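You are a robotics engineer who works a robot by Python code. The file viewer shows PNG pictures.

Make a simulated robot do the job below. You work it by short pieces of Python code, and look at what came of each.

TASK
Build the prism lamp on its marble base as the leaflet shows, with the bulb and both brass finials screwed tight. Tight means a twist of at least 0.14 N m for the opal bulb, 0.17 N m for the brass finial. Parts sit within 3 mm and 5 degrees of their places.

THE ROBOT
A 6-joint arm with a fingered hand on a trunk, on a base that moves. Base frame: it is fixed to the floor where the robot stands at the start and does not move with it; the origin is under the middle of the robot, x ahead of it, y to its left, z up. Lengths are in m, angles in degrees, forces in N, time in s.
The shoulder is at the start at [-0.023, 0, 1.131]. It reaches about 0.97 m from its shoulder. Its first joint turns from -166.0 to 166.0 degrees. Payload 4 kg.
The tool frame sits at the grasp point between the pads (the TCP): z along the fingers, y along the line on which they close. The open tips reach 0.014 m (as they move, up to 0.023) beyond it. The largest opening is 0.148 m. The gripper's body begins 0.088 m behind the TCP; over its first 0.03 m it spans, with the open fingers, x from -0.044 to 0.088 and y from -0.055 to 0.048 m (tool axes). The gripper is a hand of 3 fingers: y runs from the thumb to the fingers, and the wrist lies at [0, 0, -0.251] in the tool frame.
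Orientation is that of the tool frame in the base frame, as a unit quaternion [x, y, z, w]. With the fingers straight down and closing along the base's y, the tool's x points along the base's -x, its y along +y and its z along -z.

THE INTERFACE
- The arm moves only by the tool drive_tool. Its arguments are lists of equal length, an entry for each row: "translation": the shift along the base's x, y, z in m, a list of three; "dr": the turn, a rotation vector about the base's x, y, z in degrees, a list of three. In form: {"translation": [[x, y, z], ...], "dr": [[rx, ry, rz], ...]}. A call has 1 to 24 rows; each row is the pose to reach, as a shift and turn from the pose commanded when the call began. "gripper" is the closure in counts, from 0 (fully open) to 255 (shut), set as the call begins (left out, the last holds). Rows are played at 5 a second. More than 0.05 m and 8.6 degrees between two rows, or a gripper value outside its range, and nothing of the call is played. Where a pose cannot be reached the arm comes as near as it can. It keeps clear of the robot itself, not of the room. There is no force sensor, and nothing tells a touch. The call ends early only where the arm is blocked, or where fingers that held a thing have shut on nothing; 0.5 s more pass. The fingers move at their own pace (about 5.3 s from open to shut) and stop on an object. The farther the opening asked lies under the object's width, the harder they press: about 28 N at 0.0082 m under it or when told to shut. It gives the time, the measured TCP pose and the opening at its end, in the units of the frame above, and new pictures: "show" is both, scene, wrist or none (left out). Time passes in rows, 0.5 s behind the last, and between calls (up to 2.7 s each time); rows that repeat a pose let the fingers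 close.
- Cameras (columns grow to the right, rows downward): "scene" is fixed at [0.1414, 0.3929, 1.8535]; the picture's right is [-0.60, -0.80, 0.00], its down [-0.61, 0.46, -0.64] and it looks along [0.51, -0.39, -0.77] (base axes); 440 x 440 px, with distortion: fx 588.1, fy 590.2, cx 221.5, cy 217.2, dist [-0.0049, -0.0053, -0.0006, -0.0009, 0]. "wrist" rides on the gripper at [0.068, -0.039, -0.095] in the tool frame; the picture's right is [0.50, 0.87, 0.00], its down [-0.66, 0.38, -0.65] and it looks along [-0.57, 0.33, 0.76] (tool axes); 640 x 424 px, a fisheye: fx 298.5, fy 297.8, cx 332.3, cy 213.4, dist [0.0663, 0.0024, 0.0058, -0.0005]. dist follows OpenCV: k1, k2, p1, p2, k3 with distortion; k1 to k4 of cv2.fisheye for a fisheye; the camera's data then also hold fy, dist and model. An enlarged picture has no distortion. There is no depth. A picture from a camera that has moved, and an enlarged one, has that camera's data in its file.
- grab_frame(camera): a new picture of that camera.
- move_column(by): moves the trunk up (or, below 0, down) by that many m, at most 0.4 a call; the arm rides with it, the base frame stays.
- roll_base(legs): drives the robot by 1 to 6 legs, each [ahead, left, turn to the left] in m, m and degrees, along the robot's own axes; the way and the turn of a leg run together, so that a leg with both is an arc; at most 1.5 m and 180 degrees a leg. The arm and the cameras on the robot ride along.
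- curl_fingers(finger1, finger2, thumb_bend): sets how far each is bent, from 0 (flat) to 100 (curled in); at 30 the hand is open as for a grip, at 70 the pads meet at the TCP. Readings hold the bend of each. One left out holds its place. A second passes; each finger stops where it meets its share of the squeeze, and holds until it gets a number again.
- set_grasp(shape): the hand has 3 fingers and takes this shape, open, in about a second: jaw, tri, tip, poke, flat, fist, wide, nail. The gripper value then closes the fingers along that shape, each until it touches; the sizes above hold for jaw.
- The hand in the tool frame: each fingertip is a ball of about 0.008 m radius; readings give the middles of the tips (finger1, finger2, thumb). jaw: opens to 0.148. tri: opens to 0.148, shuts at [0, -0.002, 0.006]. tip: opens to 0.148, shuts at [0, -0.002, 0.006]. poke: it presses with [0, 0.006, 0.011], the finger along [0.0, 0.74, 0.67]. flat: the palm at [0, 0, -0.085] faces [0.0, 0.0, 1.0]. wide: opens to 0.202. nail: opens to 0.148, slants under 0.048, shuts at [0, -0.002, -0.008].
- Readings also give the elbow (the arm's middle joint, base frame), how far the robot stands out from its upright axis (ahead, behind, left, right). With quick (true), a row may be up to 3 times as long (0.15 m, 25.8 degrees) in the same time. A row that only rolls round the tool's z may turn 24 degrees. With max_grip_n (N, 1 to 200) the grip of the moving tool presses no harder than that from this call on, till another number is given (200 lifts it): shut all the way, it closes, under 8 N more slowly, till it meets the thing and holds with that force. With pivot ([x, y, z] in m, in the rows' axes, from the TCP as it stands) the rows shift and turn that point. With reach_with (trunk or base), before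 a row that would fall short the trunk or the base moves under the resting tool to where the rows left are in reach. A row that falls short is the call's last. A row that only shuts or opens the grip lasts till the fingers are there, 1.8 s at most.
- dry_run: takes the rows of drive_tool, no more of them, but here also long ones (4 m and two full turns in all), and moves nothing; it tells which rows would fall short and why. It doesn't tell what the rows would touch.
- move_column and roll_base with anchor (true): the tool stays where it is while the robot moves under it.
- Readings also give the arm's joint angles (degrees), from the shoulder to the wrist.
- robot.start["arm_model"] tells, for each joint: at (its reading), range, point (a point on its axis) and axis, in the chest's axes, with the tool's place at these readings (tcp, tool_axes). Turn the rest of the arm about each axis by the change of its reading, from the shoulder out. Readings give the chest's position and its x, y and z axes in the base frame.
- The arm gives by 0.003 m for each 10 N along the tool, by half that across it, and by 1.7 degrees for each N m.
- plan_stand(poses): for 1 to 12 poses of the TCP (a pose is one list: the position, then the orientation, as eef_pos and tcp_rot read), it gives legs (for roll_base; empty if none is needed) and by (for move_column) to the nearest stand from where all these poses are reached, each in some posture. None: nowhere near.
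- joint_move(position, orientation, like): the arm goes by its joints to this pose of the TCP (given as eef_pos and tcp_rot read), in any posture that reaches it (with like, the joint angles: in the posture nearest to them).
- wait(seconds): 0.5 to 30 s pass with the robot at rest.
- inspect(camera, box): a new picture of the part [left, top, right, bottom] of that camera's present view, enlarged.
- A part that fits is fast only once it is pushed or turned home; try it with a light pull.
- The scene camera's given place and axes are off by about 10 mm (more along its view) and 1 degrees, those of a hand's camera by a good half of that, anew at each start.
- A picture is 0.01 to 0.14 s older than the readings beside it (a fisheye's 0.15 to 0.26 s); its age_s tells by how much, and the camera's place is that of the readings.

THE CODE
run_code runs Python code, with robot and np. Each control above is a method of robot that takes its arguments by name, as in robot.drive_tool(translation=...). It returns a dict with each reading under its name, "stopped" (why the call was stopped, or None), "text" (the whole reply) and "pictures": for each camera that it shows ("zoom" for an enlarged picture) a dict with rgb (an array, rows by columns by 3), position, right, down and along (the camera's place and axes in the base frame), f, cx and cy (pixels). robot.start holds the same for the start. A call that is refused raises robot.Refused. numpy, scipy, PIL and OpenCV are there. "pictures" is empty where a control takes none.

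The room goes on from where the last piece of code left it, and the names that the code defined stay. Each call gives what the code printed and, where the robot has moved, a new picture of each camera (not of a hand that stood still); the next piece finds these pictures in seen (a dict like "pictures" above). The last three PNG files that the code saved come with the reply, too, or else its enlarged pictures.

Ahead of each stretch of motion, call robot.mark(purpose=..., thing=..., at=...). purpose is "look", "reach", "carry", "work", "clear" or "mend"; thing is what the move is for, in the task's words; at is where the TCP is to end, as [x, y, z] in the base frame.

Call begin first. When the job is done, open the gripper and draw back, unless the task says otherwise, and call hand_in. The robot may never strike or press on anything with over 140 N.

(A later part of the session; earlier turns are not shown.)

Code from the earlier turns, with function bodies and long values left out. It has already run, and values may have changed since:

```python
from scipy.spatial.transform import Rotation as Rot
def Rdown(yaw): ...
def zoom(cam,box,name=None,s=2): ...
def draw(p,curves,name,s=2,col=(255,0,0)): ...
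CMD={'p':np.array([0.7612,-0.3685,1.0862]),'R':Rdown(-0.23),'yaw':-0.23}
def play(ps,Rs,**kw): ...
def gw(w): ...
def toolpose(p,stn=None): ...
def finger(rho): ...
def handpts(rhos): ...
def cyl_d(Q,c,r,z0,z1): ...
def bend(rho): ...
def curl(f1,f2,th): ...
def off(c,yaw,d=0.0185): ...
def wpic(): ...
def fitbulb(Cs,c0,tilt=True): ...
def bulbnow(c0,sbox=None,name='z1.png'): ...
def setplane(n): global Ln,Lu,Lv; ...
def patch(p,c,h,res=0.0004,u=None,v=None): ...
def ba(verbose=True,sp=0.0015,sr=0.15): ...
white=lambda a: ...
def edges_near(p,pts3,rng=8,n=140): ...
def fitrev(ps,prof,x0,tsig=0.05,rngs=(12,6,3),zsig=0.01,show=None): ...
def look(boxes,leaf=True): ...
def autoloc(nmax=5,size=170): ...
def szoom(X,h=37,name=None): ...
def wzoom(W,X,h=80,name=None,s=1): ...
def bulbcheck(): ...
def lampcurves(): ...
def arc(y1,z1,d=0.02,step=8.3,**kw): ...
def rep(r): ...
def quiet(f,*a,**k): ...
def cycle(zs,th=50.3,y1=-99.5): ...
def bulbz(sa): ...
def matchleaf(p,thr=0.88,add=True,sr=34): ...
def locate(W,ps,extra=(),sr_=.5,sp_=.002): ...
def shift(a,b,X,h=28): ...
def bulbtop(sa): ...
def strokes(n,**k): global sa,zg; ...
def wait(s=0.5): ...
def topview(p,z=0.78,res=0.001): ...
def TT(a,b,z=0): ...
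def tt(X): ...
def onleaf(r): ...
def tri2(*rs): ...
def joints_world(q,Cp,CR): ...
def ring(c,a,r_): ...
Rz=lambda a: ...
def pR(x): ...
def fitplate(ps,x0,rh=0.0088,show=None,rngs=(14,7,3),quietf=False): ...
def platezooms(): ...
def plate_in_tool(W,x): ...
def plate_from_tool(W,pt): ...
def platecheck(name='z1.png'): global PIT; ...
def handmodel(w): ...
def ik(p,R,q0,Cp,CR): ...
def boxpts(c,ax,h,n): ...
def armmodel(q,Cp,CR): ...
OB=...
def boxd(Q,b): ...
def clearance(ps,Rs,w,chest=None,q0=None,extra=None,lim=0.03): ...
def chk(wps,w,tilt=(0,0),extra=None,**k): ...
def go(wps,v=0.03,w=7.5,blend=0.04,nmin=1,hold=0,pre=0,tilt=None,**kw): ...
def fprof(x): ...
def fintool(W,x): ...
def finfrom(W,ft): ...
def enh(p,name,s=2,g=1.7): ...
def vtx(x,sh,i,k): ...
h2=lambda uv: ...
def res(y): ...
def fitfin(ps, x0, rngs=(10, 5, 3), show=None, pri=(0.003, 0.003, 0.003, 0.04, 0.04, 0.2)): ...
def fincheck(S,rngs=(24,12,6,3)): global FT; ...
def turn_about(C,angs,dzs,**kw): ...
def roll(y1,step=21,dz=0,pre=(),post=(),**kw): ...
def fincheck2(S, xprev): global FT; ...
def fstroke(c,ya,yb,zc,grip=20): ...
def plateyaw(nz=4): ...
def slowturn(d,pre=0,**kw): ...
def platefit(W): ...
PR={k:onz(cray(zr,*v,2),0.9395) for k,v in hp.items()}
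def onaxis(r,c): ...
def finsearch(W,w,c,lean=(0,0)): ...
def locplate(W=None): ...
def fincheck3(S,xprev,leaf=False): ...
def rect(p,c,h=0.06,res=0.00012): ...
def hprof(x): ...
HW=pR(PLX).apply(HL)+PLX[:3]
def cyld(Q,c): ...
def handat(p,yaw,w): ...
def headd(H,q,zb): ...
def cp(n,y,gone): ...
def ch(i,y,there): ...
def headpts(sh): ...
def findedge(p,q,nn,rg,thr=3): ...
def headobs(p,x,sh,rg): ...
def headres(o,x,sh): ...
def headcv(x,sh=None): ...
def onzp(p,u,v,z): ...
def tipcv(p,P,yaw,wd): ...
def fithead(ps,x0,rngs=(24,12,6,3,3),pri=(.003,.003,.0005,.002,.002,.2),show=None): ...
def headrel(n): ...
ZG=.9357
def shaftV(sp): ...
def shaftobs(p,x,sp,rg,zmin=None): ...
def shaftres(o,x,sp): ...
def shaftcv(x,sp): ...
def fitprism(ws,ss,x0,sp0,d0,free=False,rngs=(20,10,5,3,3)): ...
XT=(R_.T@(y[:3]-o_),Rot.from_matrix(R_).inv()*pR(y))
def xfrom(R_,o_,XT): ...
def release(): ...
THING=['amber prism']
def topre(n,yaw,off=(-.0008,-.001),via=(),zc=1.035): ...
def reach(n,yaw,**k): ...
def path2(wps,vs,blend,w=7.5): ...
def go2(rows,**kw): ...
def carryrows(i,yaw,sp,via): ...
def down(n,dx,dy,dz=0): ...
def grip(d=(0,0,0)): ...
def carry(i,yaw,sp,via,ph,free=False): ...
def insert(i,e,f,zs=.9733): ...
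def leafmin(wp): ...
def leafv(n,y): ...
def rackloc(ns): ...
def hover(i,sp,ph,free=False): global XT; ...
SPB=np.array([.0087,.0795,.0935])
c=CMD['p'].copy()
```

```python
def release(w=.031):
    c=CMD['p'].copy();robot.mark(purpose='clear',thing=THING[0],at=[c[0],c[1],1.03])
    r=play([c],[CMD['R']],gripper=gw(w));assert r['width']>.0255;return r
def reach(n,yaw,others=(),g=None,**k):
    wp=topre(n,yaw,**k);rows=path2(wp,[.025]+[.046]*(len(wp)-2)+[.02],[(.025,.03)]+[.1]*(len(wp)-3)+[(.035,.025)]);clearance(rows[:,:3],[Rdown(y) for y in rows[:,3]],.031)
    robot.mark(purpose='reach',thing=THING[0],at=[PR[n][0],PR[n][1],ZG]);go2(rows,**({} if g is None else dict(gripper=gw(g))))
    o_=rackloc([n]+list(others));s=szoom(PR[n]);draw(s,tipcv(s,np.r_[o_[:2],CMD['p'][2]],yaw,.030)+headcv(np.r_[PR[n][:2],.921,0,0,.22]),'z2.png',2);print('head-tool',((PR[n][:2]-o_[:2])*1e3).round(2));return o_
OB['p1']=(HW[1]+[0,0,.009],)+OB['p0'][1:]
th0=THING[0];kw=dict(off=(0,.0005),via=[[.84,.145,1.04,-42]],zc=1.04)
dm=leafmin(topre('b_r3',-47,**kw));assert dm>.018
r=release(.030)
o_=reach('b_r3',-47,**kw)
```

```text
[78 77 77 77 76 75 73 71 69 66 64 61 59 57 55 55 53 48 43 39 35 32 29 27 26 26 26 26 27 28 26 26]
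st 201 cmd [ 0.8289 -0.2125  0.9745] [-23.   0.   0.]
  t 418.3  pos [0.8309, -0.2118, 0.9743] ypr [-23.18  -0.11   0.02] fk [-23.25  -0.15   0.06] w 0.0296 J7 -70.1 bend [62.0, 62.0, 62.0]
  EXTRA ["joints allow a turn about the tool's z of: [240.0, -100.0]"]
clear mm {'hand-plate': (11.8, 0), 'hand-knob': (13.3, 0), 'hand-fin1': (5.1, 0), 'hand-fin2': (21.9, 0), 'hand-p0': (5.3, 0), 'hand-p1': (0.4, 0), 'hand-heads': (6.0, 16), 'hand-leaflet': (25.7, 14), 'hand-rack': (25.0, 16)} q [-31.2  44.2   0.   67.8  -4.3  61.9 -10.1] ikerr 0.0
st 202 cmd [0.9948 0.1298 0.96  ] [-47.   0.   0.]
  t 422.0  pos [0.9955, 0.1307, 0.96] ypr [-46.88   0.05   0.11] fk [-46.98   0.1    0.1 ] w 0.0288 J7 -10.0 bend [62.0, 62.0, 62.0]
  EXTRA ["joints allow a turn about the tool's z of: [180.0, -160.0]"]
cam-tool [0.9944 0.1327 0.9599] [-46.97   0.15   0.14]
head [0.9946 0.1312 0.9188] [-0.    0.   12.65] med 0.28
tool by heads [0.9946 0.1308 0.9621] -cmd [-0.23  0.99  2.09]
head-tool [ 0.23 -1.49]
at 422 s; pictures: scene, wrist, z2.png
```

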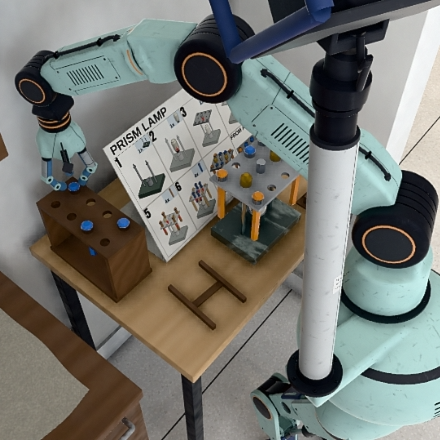

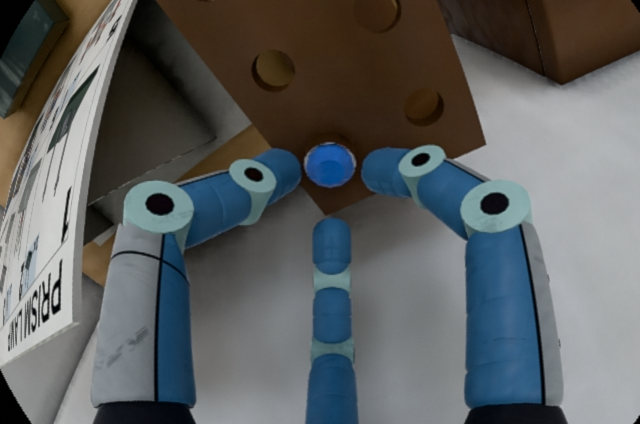

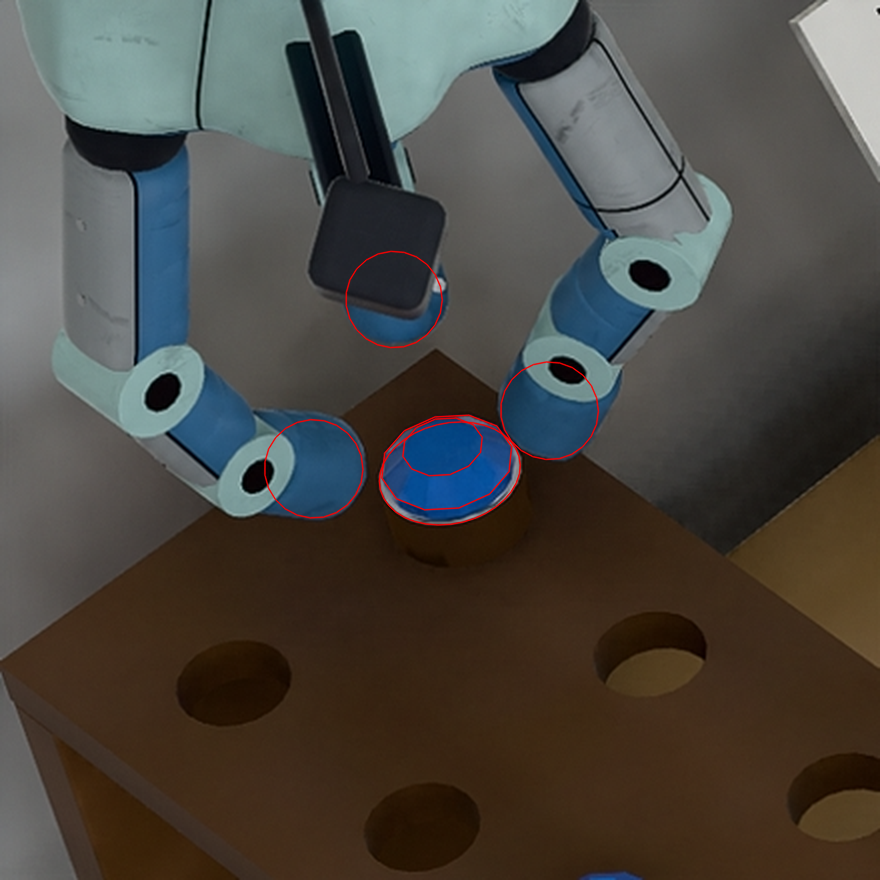

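```python
d=down('b_r3',0,-.001,0);assert np.hypot(*d[:2])<.0025 and -.0195<d[2]<-.0135
r=grip((d[0]*.6,d[1]*.6,0) if np.hypot(*d[:2])>.001 else (0,0,0))
y,X,tip=carry(2,-18,SPB,[[.82,0.11,1.005,-32]],42.8+29)
```

```text
st 203 cmd [0.9948 0.1288 0.9357] [-47.   0.   0.]
  t 423.1  pos [0.9968, 0.1306, 0.9357] ypr [-46.88   0.09   0.21] fk [-46.95   0.11   0.12] w 0.0288 J7 -10.1 bend [62.0, 62.0, 62.0]
  EXTRA ["joints allow a turn about the tool's z of: [180.0, -160.0]"]
cam-tool [0.9954 0.1304 0.9348] [-46.82   0.14   0.03]
head [0.995  0.1304 0.9175] [ -0.    -0.   -13.72] med 0.69
head-tool mm [ -0.35  -0.04 -17.34]
st 204 cmd [0.9948 0.1288 0.9357] [-47.   0.   0.]
  t 424.1  pos [0.9967, 0.1307, 0.9358] ypr [-46.88   0.05   0.11] fk [-46.95   0.11   0.12] w 0.0182 J7 -10.1 bend [65.0, 65.0, 65.0]
  EXTRA ["joints allow a turn about the tool's z of: [180.0, -160.0]"]
19 rows
clear mm {'hand-rack': (9.4, 0), 'hand-heads': (-9.6, 0), 'hand-leaflet': (26.5, 2), 'held-rack': (-32.3, 0), 'held-heads': (-17.9, 3), 'held-p3': (24.6, 18), 'held-plate': (5.8, 18), 'held-p1': (25.8, 18), 'held-fin2': (29.7, 17)} q [ -4.2  -1.5   0.  121.   -0.7  53.2 -67.6] ikerr 0.0
st 205 cmd [ 0.8212 -0.1673  1.0729] [-18.   0.   0.]
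  t 428.3  pos [0.8241, -0.1658, 1.0723] ypr [-18.06   0.26   0.19] fk [-18.07   0.13   0.15] w 0.019 J7 -67.0 bend [65.0, 65.0, 65.0]
  EXTRA ["joints allow a turn about the tool's z of: [240.0, -100.0]"]
cam-tool [ 0.8227 -0.1657  1.0723] [-18.04   0.11   0.13]
located 20 / 20 rms 0.58 [ 0.8211 -0.1666  1.0754] [-18.03   0.11   0.16] -cmd [-0.05  0.69  2.51] [-0.03  0.11  0.16]
head [ 0.8211 -0.167   1.0604] [-0.01 -0.   72.49] med 0.36
prism [ 0.8222 -0.1667  1.0577] lean/yaw [-1.09 -0.88 72.42] shape [0.0087 0.0795 0.0935] d [ 0.44 -0.05 -2.39] tip [ 0.8239 -0.1653  0.9642] med 0.35
head-hole [ 0.48  1.07 99.28] tip-hole [2.26 2.5  5.81] in tool [-0.61  0.17 15.34]
at 428 s; pictures: scene, wrist, z1.png, z2.png
```

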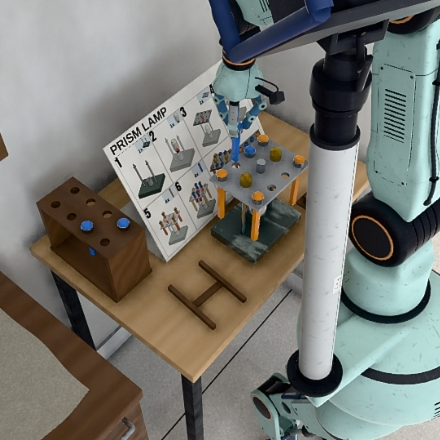

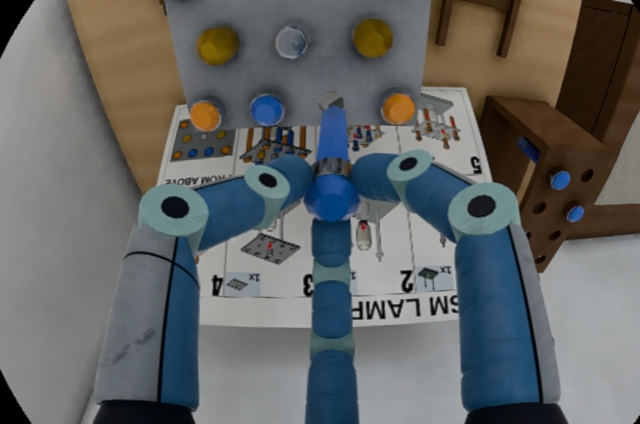

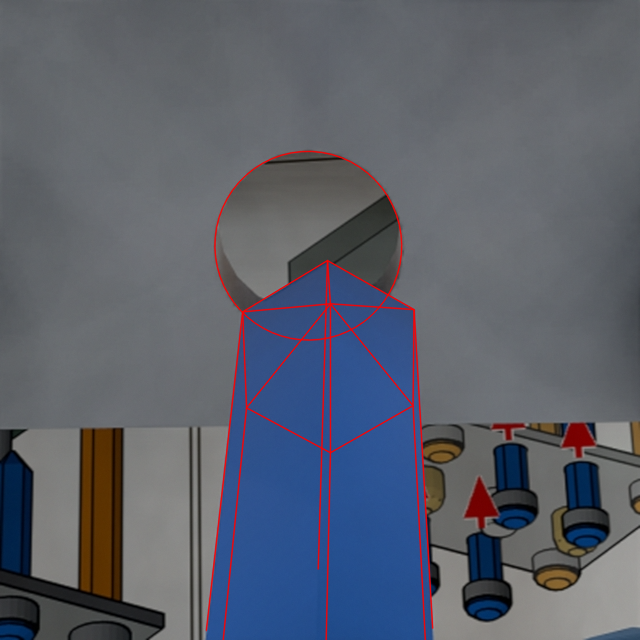

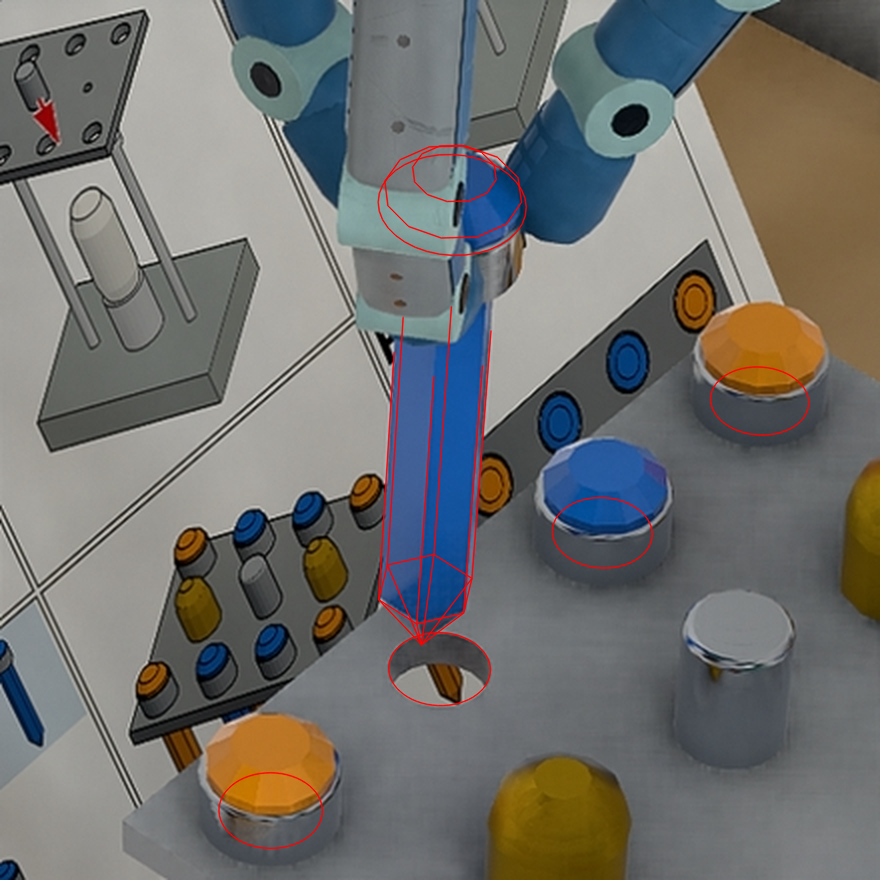

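```python
c=CMD['p'].copy();insert(2,(c[0]-.0018,c[1]-.0023),(c[0]-.0004,c[1]-.0011),zs=.9742)
```

```text
st 206 cmd [ 0.8208 -0.1684  0.9742] [-18.   0.   0.]
  t 430.9  pos [0.823, -0.1687, 0.975] ypr [-18.06   0.15   0.21] fk [-18.12   0.14   0.15] w 0.0191 J7 -67.2 bend [65.0, 65.0, 65.0]
  EXTRA ["joints allow a turn about the tool's z of: [240.0, -100.0]"]
cam-tool [ 0.8221 -0.1695  0.9731] [-18.11   0.16   0.13]
located 12 / 12 rms 0.51 [ 0.8204 -0.1688  0.9751] [-17.99   0.19   0.18] -cmd [-0.43 -0.49  0.94] [0.01 0.19 0.18]
head [ 0.8212 -0.1689  0.96  ] [-1.05 -1.12 71.71] med 0.28
head-hole [-0.51 -1.15  1.65] slip [0.24 0.01 0.23]
at 431 s; pictures: scene, wrist, z1.png, z2.png
```

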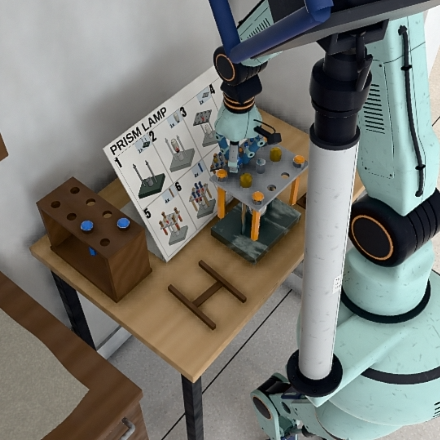

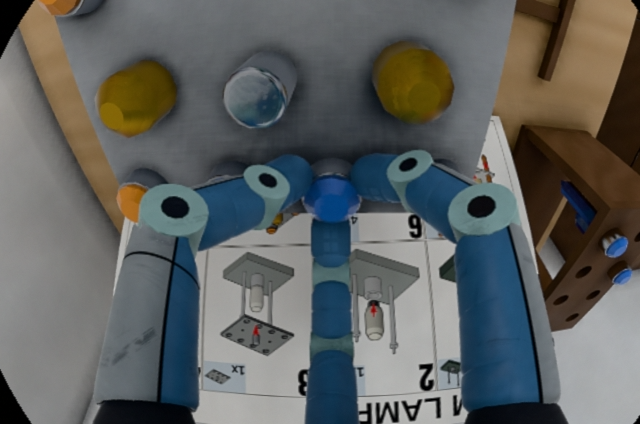

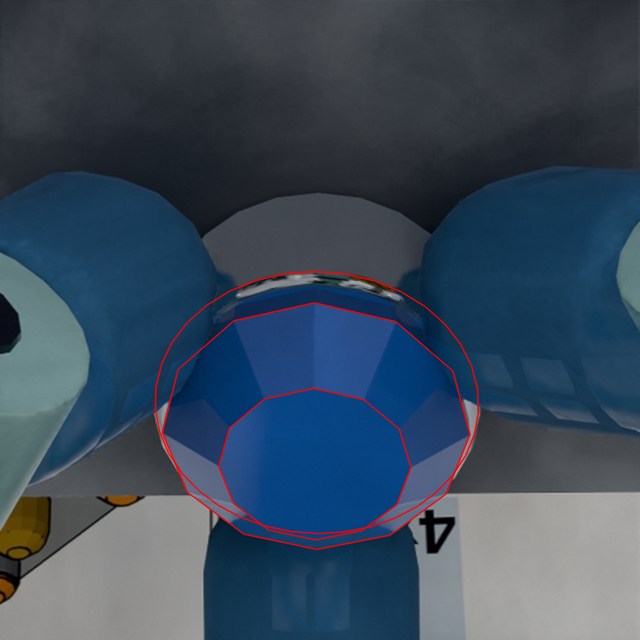

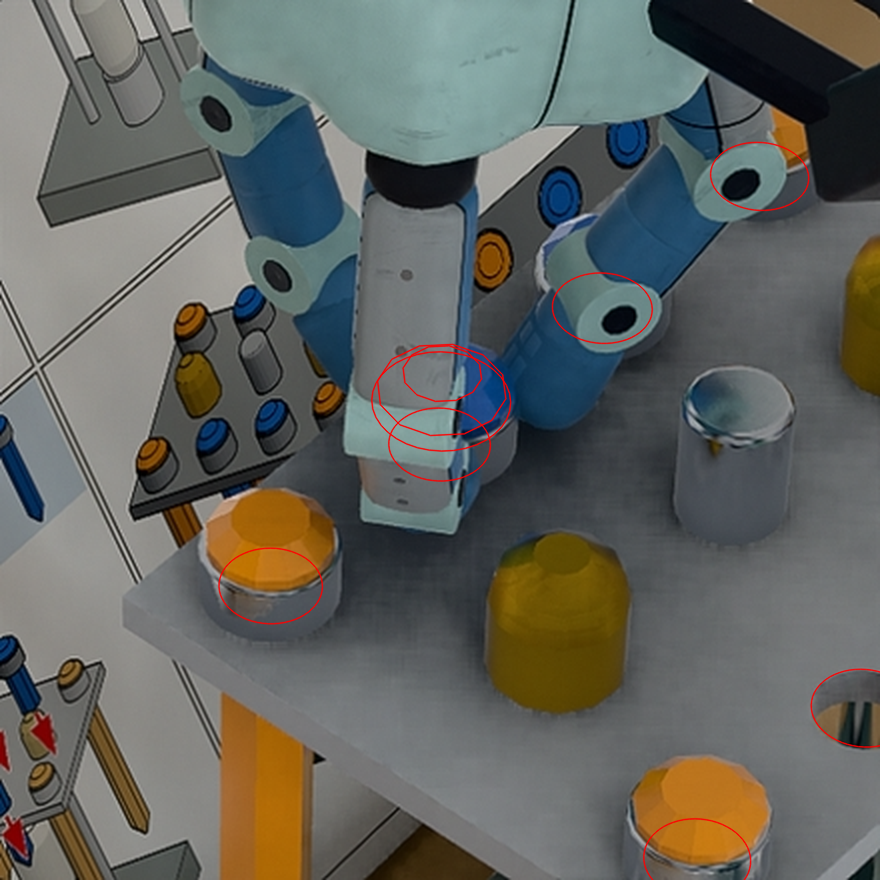

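```python
OB['p2']=(HW[2]+[0,0,.009],)+OB['p0'][1:]
kw=dict(off=(0,0),via=[[.83,.07,1.035,2]],zc=1.035)
dm=leafmin(topre('b_l1',8,**kw));assert dm>.018
r=release(.030)
o_=reach('b_l1',8,others=['b_r0'],**kw)
s=szoom(np.array([0.78,-0.2,0.92]),h=55,name='z3.png')
```

```text
[95 92 90 88 86 84 84 83 84 84 86 87 88 89 87 85 83 81 79 78 77 76 75 73 71 69 67 64 62 60 59 58]
st 207 cmd [ 0.8208 -0.1684  0.9742] [-18.   0.   0.]
  t 432.0  pos [0.823, -0.1687, 0.975] ypr [-18.06   0.26   0.19] fk [-18.12   0.13   0.16] w 0.0308 J7 -67.2 bend [62.0, 62.0, 62.0]
  EXTRA ["joints allow a turn about the tool's z of: [240.0, -100.0]"]
clear mm {'hand-plate': (11.2, 0), 'hand-knob': (10.9, 0), 'hand-fin1': (22.5, 0), 'hand-fin2': (9.3, 0), 'hand-p3': (1.9, 0), 'hand-p1': (1.9, 0), 'hand-p2': (1.1, 0), 'hand-heads': (6.0, 13), 'hand-rack': (25.0, 13)} q [-39.5  33.8   0.   89.1  -5.9  51.6 -55.2] ikerr 0.0
st 208 cmd [0.8861 0.1577 0.96  ] [8. 0. 0.]
  t 435.2  pos [0.89, 0.1567, 0.9599] ypr [7.8  0.11 0.01] fk [ 7.72 -0.01  0.12] w 0.03 J7 -55.0 bend [62.0, 62.0, 62.0]
  EXTRA ["joints allow a turn about the tool's z of: [220.0, -110.0]"]
cam-tool [0.8881 0.158  0.9585] [ 7.79 -0.05  0.06]
head [0.8871 0.1605 0.9162] [-0.   -0.01 13.21] med 0.31
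head [0.847  0.0981 0.9322] [ 0.   -0.   20.02] med 0.63
tool by heads [0.8889 0.1573 0.9577] -cmd [ 2.88 -0.39 -2.33]
head-tool [-2.88  0.39]
at 435 s; pictures: scene, wrist, z2.png, z3.png
```

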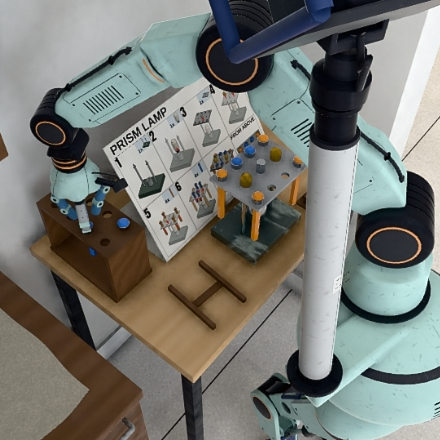

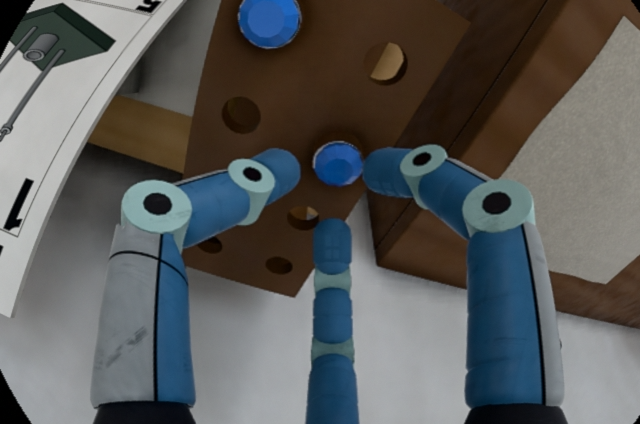

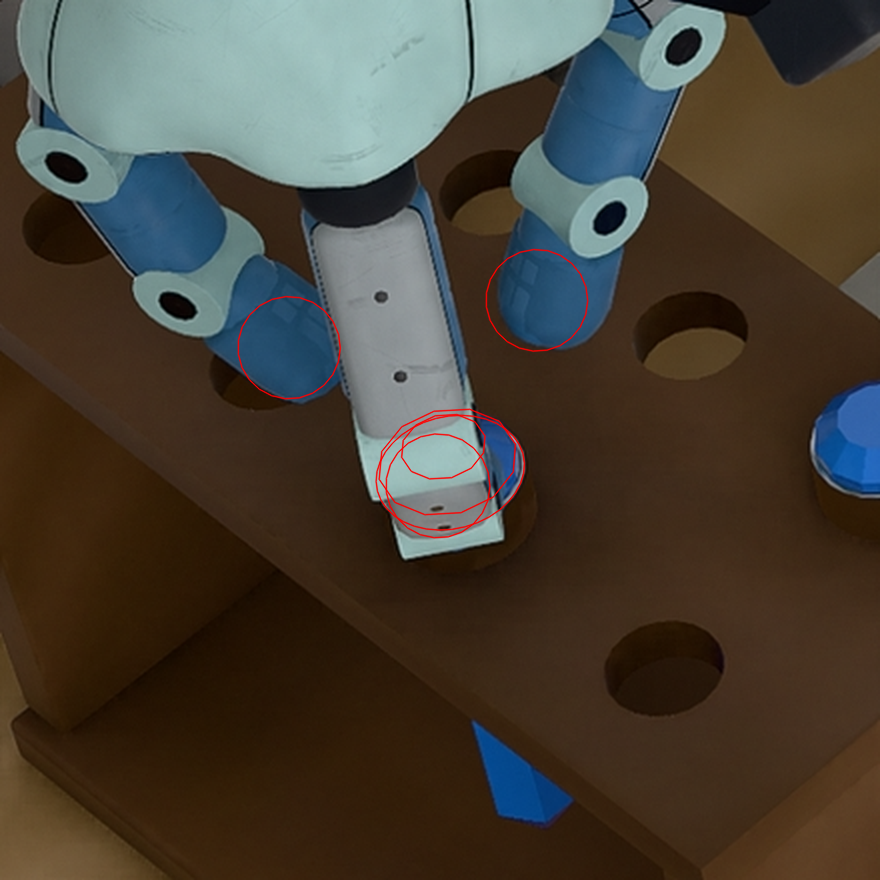

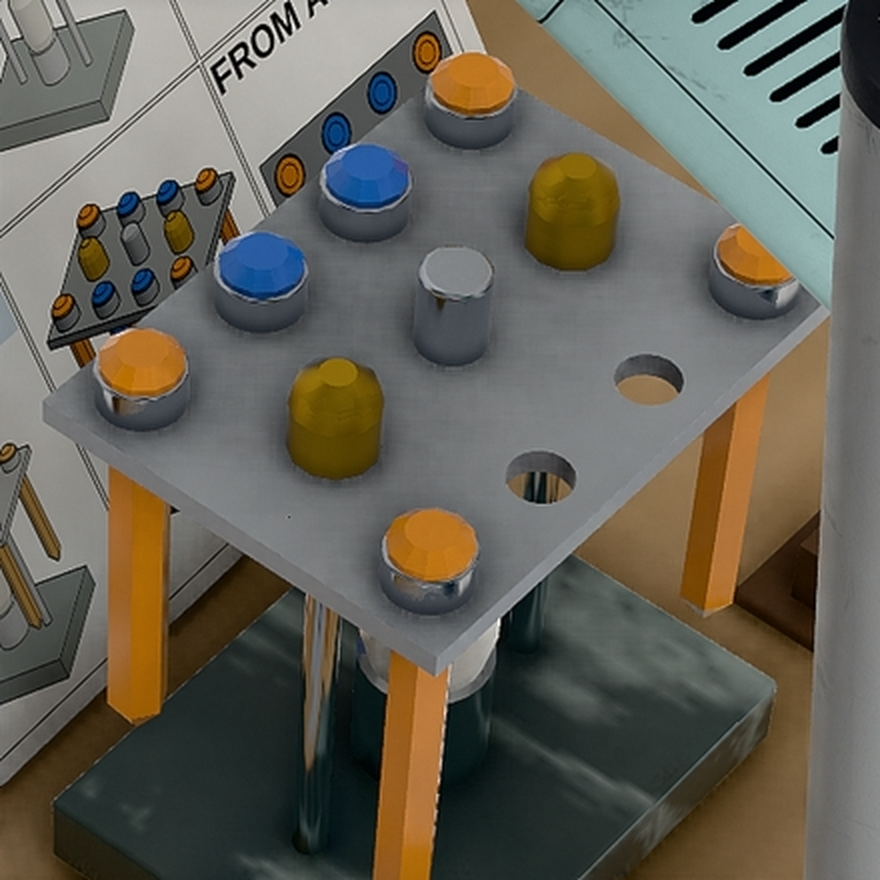

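```python
d=down('b_l1',-.0003,.001,0);assert np.hypot(*d[:2])<.0025 and -.0195<d[2]<-.0135
r=grip((d[0]*.6,d[1]*.6,0) if np.hypot(*d[:2])>.001 else (0,0,0))
y,X,tip=carry(5,-23,SPB,[[.765,0.0,1.012,-8]],42.8-31)
```

```text
st 209 cmd [0.8858 0.1587 0.9357] [8. 0. 0.]
  t 436.5  pos [0.8876, 0.1574, 0.9359] ypr [7.8 0.  0. ] fk [ 7.75 -0.05  0.14] w 0.03 J7 -54.6 bend [62.0, 62.0, 62.0]
  EXTRA ["joints allow a turn about the tool's z of: [220.0, -110.0]"]
cam-tool [0.8864 0.1585 0.9353] [ 7.83 -0.08  0.18]
head [0.8871 0.1599 0.9201] [-0.   -0.   12.62] med 0.24
head-tool mm [  0.69   1.43 -15.27]
st 210 cmd [0.8862 0.1595 0.9357] [8. 0. 0.]
  t 437.6  pos [0.8873, 0.1583, 0.9356] ypr [7.8 0.  0. ] fk [ 7.83 -0.13  0.07] w 0.021 J7 -54.6 bend [65.0, 65.0, 64.0]
  EXTRA ["joints allow a turn about the tool's z of: [220.0, -110.0]"]
19 rows
clear mm {'hand-rack': (9.5, 0), 'hand-heads': (-9.5, 0), 'held-rack': (-31.0, 0), 'held-heads': (-17.6, 2), 'held-fin2': (23.7, 13), 'held-plate': (5.8, 18), 'held-p4': (25.8, 18)} q [  8.6 -13.2   0.  134.3   1.4  51.7 -76.6] ikerr 0.0
st 211 cmd [ 0.7375 -0.2324  1.0727] [-23.   0.   0.]
  t 441.8  pos [0.7404, -0.2323, 1.0728] ypr [-23.07  -0.11   0.02] fk [-23.05  -0.     0.1 ] w 0.021 J7 -76.1 bend [65.0, 65.0, 64.0]
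  EXTRA ["joints allow a turn about the tool's z of: [240.0, -90.0]"]
cam-tool [ 0.7384 -0.2328  1.0712] [-23.13  -0.02   0.16]
located 22 / 22 rms 0.27 [ 0.7377 -0.2318  1.0732] [-22.69  -0.04   0.17] -cmd [0.19 0.52 0.51] [ 0.31 -0.04  0.17]
head [ 0.7389 -0.2317  1.0583] [ 0.01  0.   11.61] med 0.3
prism [ 0.7384 -0.2321  1.0582] lean/yaw [ 0.58  0.14 13.31] shape [0.0087 0.0795 0.0935] d [ 0.03 -0.43 -0.51] tip [ 0.7374 -0.2324  0.9647] med 0.37
head-hole [  0.39   0.72 100.03] tip-hole [-0.55  0.49  6.53] in tool [-0.55  0.41 14.47]
at 442 s; pictures: scene, wrist, z1.png, z2.png
```

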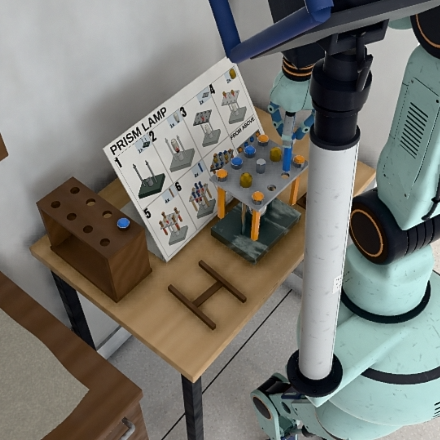

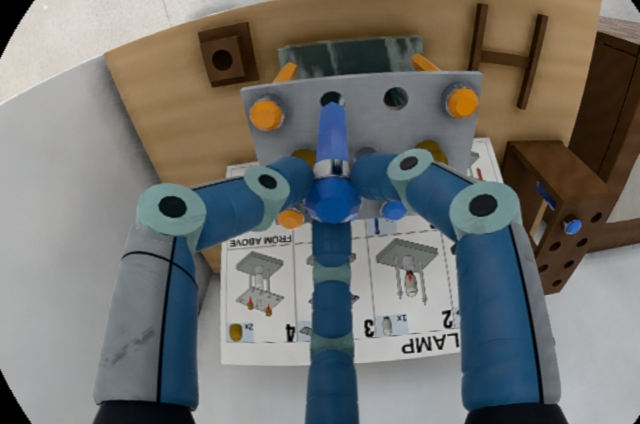

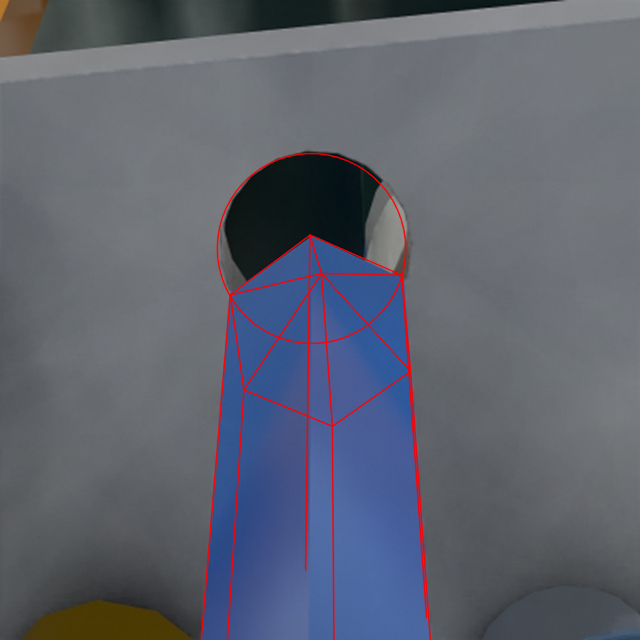

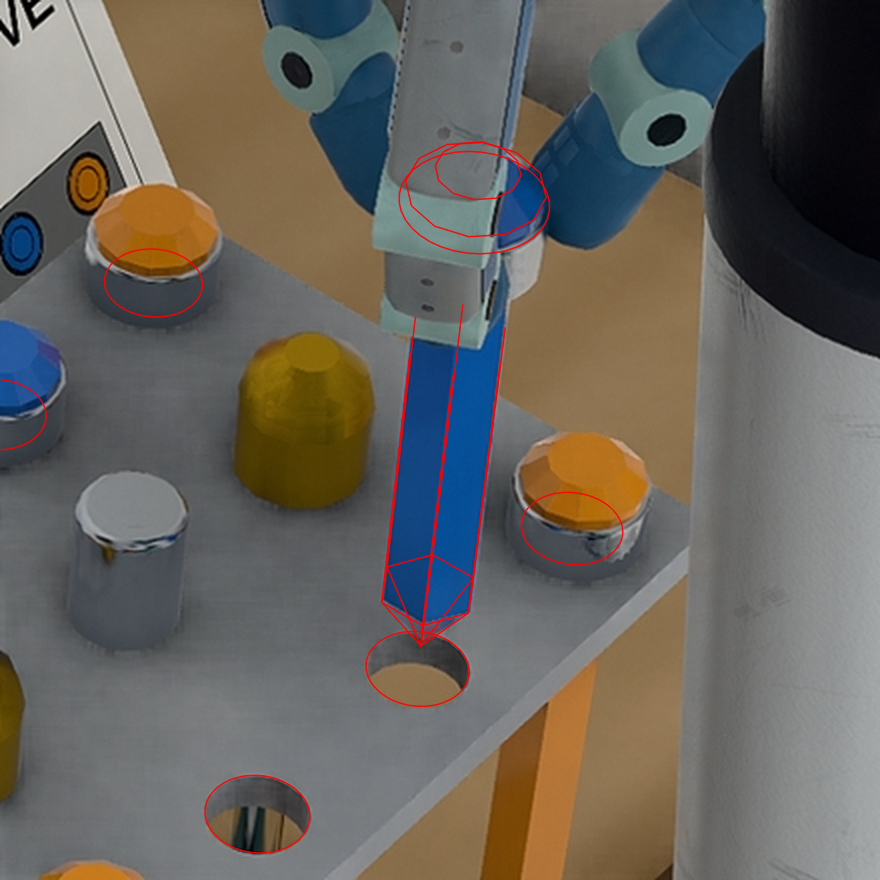

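```python
c=CMD['p'].copy();insert(5,(c[0]+.0003,c[1]-.0004),(c[0]-.0005,c[1]-.0005),zs=.9735)
```

```text
st 212 cmd [ 0.737  -0.2329  0.9735] [-23.   0.   0.]
  t 444.3  pos [0.74, -0.2326, 0.9723] ypr [-23.07   0.02   0.11] fk [-23.14   0.09   0.05] w 0.021 J7 -76.5 bend [65.0, 65.0, 64.0]
  EXTRA ["joints allow a turn about the tool's z of: [250.0, -90.0]"]
cam-tool [ 0.7389 -0.2327  0.9724] [-23.21   0.17   0.06]
located 11 / 11 rms 0.37 [ 0.7383 -0.2323  0.9754] [-23.17   0.01   0.14] -cmd [1.35 0.58 1.91] [-0.17  0.01  0.14]
head [ 0.7389 -0.2322  0.9611] [ 0.82  0.15 11.1 ] med 0.27
head-hole [0.93 0.7  2.86] slip [-0.09 -0.    0.12]
at 444 s; pictures: scene, wrist, z1.png, z2.png
```

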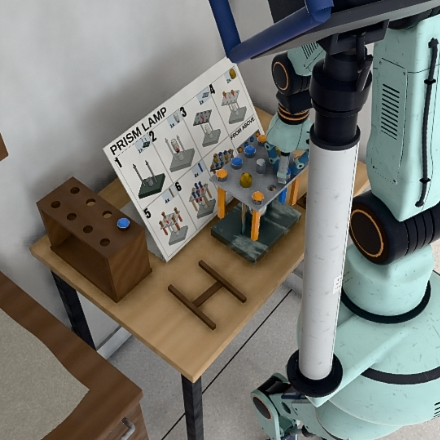

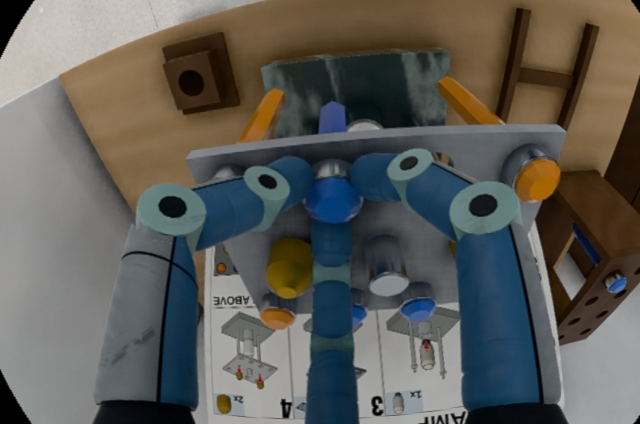

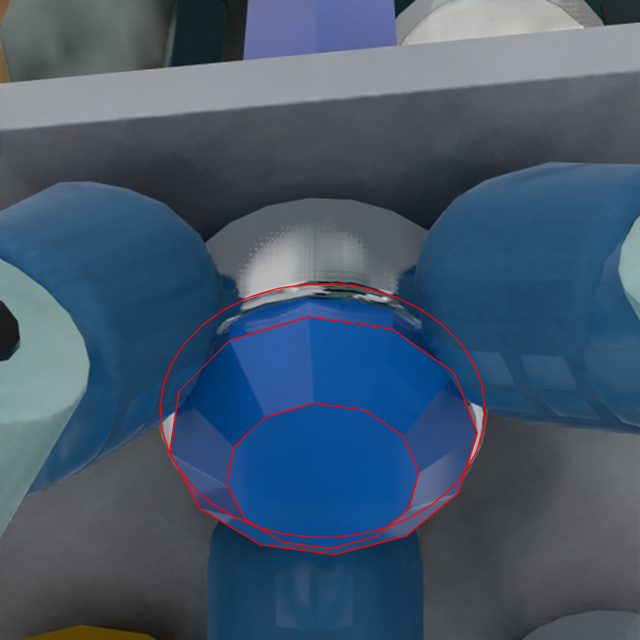

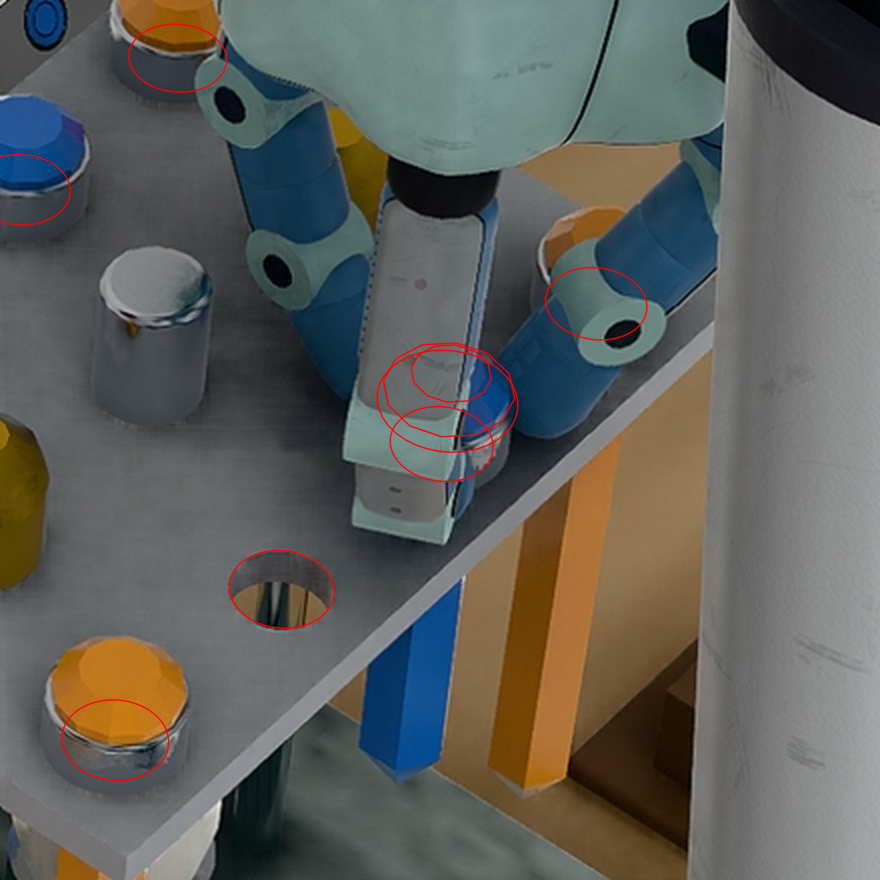

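```python
OB['p5']=(HW[5]+[0,0,.009],)+OB['p0'][1:]
kw=dict(off=(0,.0005),via=[[.79,-.03,1.035,0]],zc=1.04)
dm=leafmin(topre('b_r0',13,**kw));assert dm>.018
r=release(.030)
o_=reach('b_r0',13,**kw)
```

```text
[145 141 137 134 130 125 121 117 113 108 104 100  96  93  90  88  87  85  84  84  83  79  75  71  67  64  61  57  54  50  48  46]
st 213 cmd [ 0.737  -0.2329  0.9735] [-23.   0.   0.]
  t 445.3  pos [0.7399, -0.2326, 0.9724] ypr [-23.07   0.02   0.11] fk [-23.14  -0.11   0.08] w 0.0294 J7 -76.5 bend [63.0, 63.0, 62.0]
  EXTRA ["joints allow a turn about the tool's z of: [250.0, -90.0]"]
clear mm {'hand-plate': (11.0, 0), 'hand-knob': (8.6, 0), 'hand-fin1': (4.2, 0), 'hand-p4': (4.1, 0), 'hand-p5': (-0.1, 0), 'hand-heads': (6.0, 13), 'hand-rack': (25.0, 13)} q [-36.7  25.3   0.  104.6  -6.2  44.4 -62.3] ikerr 0.0
st 214 cmd [0.8489 0.0965 0.96  ] [13.  0.  0.]
  t 448.5  pos [0.8494, 0.0955, 0.9586] ypr [13.1  -0.25  0.2 ] fk [13.11 -0.17  0.26] w 0.0311 J7 -61.8 bend [62.0, 62.0, 61.0]
  EXTRA ["joints allow a turn about the tool's z of: [230.0, -110.0]"]
cam-tool [0.8493 0.0967 0.9569] [13.11 -0.18  0.33]
head [0.8495 0.0969 0.9178] [-0.    0.   12.68] med 0.27
tool by heads [0.8487 0.0958 0.9601] -cmd [-0.19 -0.73  0.08]
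head-tool [0.19 0.23]
at 449 s; pictures: scene, wrist, z2.png
```

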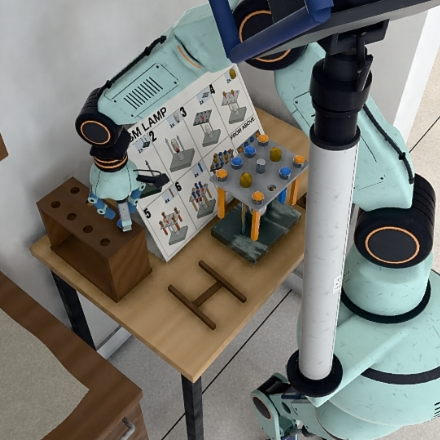

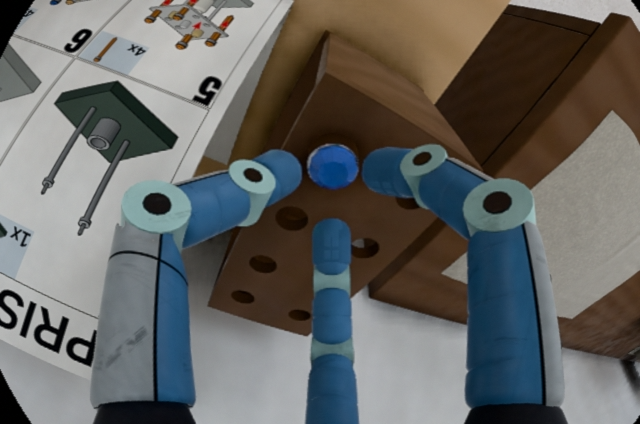

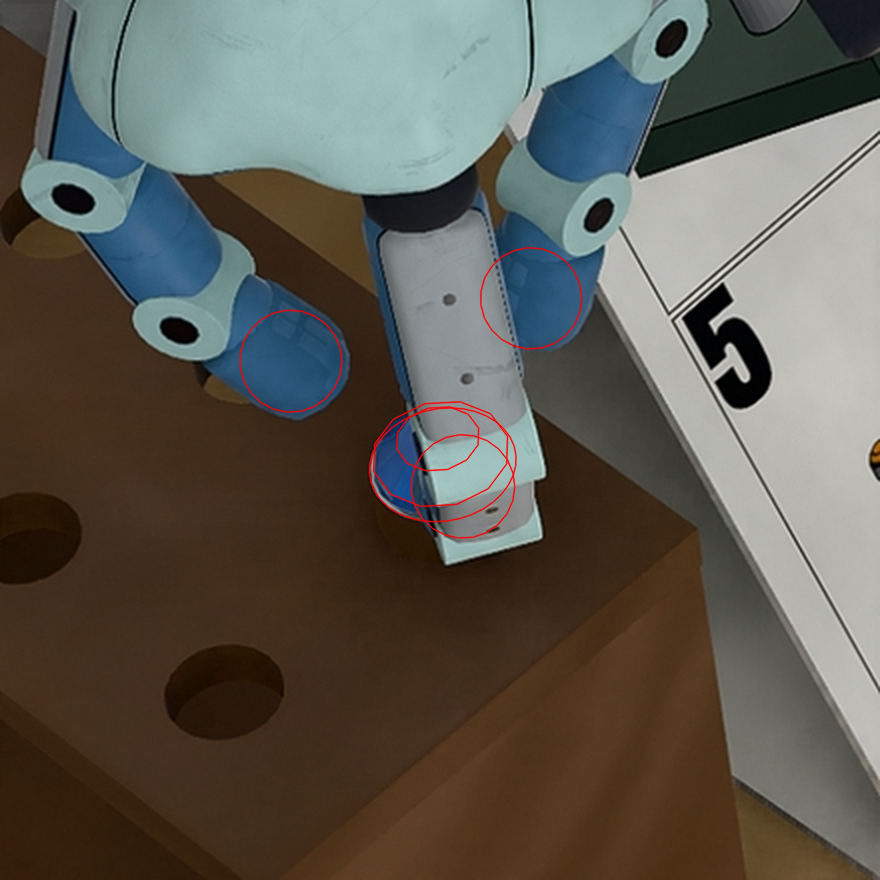

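```python
d=down('b_r0',.0003,.0002,.0002);assert np.hypot(*d[:2])<.0025 and -.0195<d[2]<-.0135
r=grip((d[0]*.6,d[1]*.6,0) if np.hypot(*d[:2])>.001 else (0,0,0))
y,X,tip=carry(6,-18,SPB,[[.765,0.0,1.012,-1]],42.8-31)
play([[HW[6,0]-.003,HW[6,1],.9733]],[Rdown(-18)],dry=True)
```

```text
st 215 cmd [0.8492 0.0967 0.9359] [13.  0.  0.]
  t 449.6  pos [0.8506, 0.0982, 0.9352] ypr [13.1  -0.25  0.2 ] fk [13.14 -0.12  0.35] w 0.0313 J7 -61.4 bend [62.0, 62.0, 61.0]
  EXTRA ["joints allow a turn about the tool's z of: [230.0, -110.0]"]
cam-tool [0.8497 0.0985 0.9342] [13.09 -0.17  0.32]
head [0.8474 0.0959 0.9204] [-0.  -0.  13.6] med 0.54
head-tool mm [ -2.32  -2.55 -13.74]
Traceback (most recent call last):
  File "code136", line 1, in <module>
    d=down('b_r0',.0003,.0002,.0002);assert np.hypot(*d[:2])<.0025 and -.0195<d[2]<-.0135
                                            ^^^^^^^^^^^^^^^^^^^^^^^^^^^^^^^^^^^^^^^^^^^^^
AssertionError
at 450 s; pictures: scene, wrist, z1.png
```

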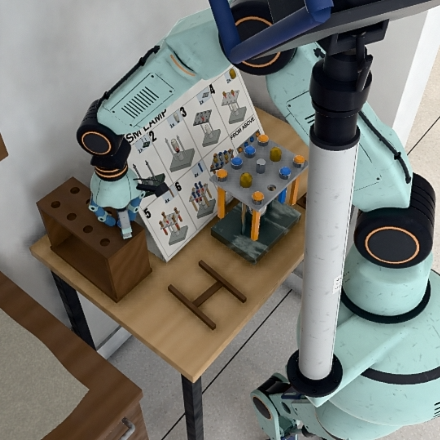

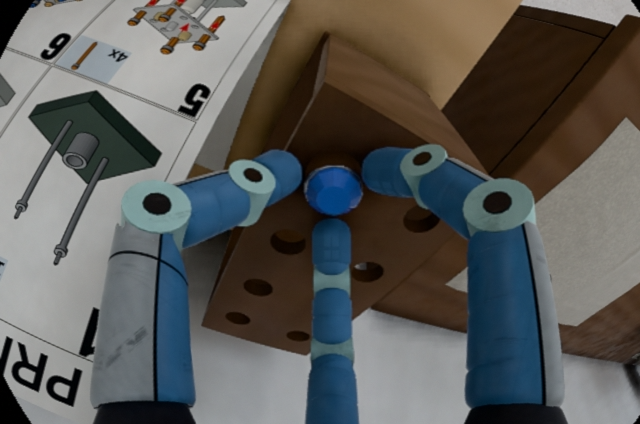

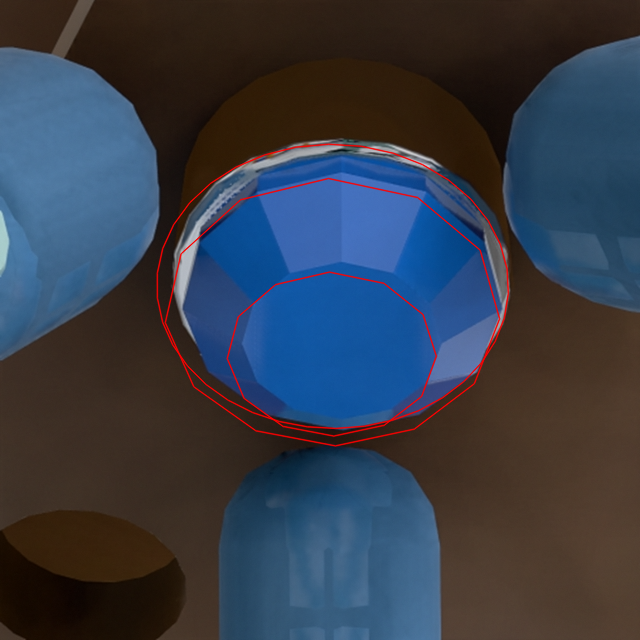

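```python
W=wpic();R_,o_=toolpose(W);w=wzoom(W,PR['b_r0']-[0,0,.007],55)
x=fithead([w],np.r_[o_+[0,0,-.018],0,0,.22],pri=(.003,.003,.003,.002,.002,.2),show=['z1.png']);d=x[:3]-o_;print(d*1e3)
s=szoom(PR['b_r0']);draw(s,tipcv(s,np.r_[PR['b_r0'][:2]-d[:2],.9357],13,.031),'z2.png',2)
```

```text
cam-tool [0.8497 0.0985 0.9342] [13.09 -0.17  0.32]
head [0.8486 0.0979 0.916 ] [ 0.    0.   13.03] med 0.28
[ -1.1064  -0.5372 -18.1371]
at 450 s; pictures: z1.png, z2.png
```

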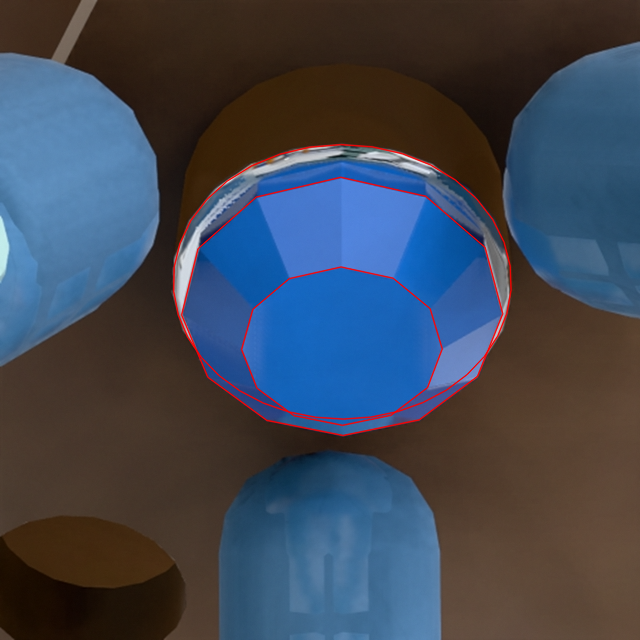

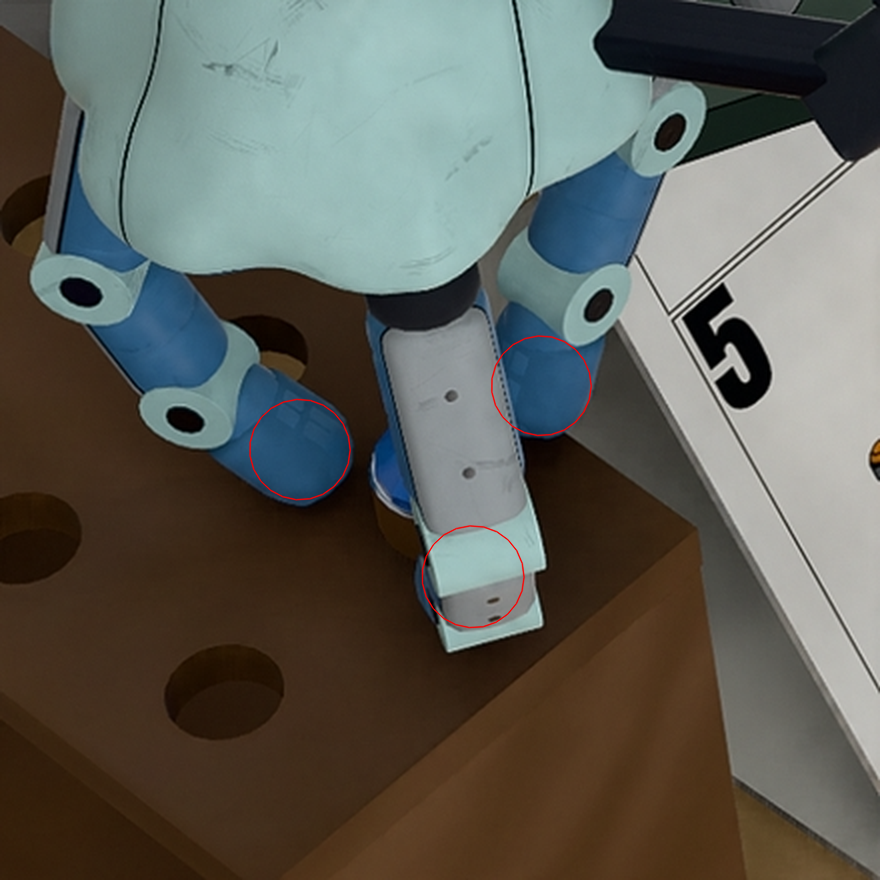

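```python
r=grip((-.0005,-.0004,0))
y,X,tip=carry(6,-18,SPB,[[.765,0.0,1.012,-1]],42.8-31)
play([[HW[6,0]-.003,HW[6,1],.9733]],[Rdown(-18)],dry=True)
```

```text
st 216 cmd [0.8487 0.0963 0.9359] [13.  0.  0.]
  t 451.0  pos [0.8503, 0.0979, 0.9351] ypr [13.1  -0.25  0.2 ] fk [13.06 -0.15  0.23] w 0.0229 J7 -61.4 bend [65.0, 66.0, 64.0]
  EXTRA ["joints allow a turn about the tool's z of: [230.0, -110.0]"]
17 rows
clear mm {'hand-rack': (9.4, 0), 'hand-heads': (-9.6, 0), 'held-rack': (-33.0, 0), 'held-heads': (-18.6, 3), 'held-fin2': (28.1, 12), 'held-plate': (5.8, 16), 'held-p7': (24.6, 16), 'held-p5': (25.8, 16)} q [ -1.1 -15.2   0.  136.1  -0.2  51.8 -71. ] ikerr 0.0
st 217 cmd [ 0.7278 -0.1875  1.0727] [-18.   0.   0.]
  t 454.8  pos [0.7301, -0.1878, 1.0718] ypr [-17.83   0.13   0.1 ] fk [-17.9    0.16   0.06] w 0.0229 J7 -70.7 bend [65.0, 66.0, 64.0]
  EXTRA ["joints allow a turn about the tool's z of: [240.0, -100.0]"]
cam-tool [ 0.73   -0.1862  1.0695] [-17.94   0.12   0.12]
located 31 / 32 rms 0.37 [ 0.7284 -0.1867  1.0729] [-17.93   0.05   0.1 ] -cmd [0.61 0.8  0.19] [0.07 0.05 0.1 ]
head [ 0.7279 -0.1871  1.0591] [-0.01 -0.   10.37] med 0.51
prism [ 0.7284 -0.1879  1.0585] lean/yaw [-1.12 -0.59 10.17] shape [0.0088 0.0795 0.0935] d [-0.02 -0.99 -0.35] tip [ 0.7302 -0.1869  0.965 ] med 0.31
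head-hole [  0.14   0.12 100.27] tip-hole [1.97 1.08 6.79] in tool [-0.11 -0.14 14.08]
every row is in reach
fingertips at the last pose, as now bent (base frame): [[0.716, -0.175, 0.968], [0.743, -0.185, 0.968], [0.722, -0.205, 0.968]]
at 455 s; pictures: scene, wrist, z1.png, z2.png
```

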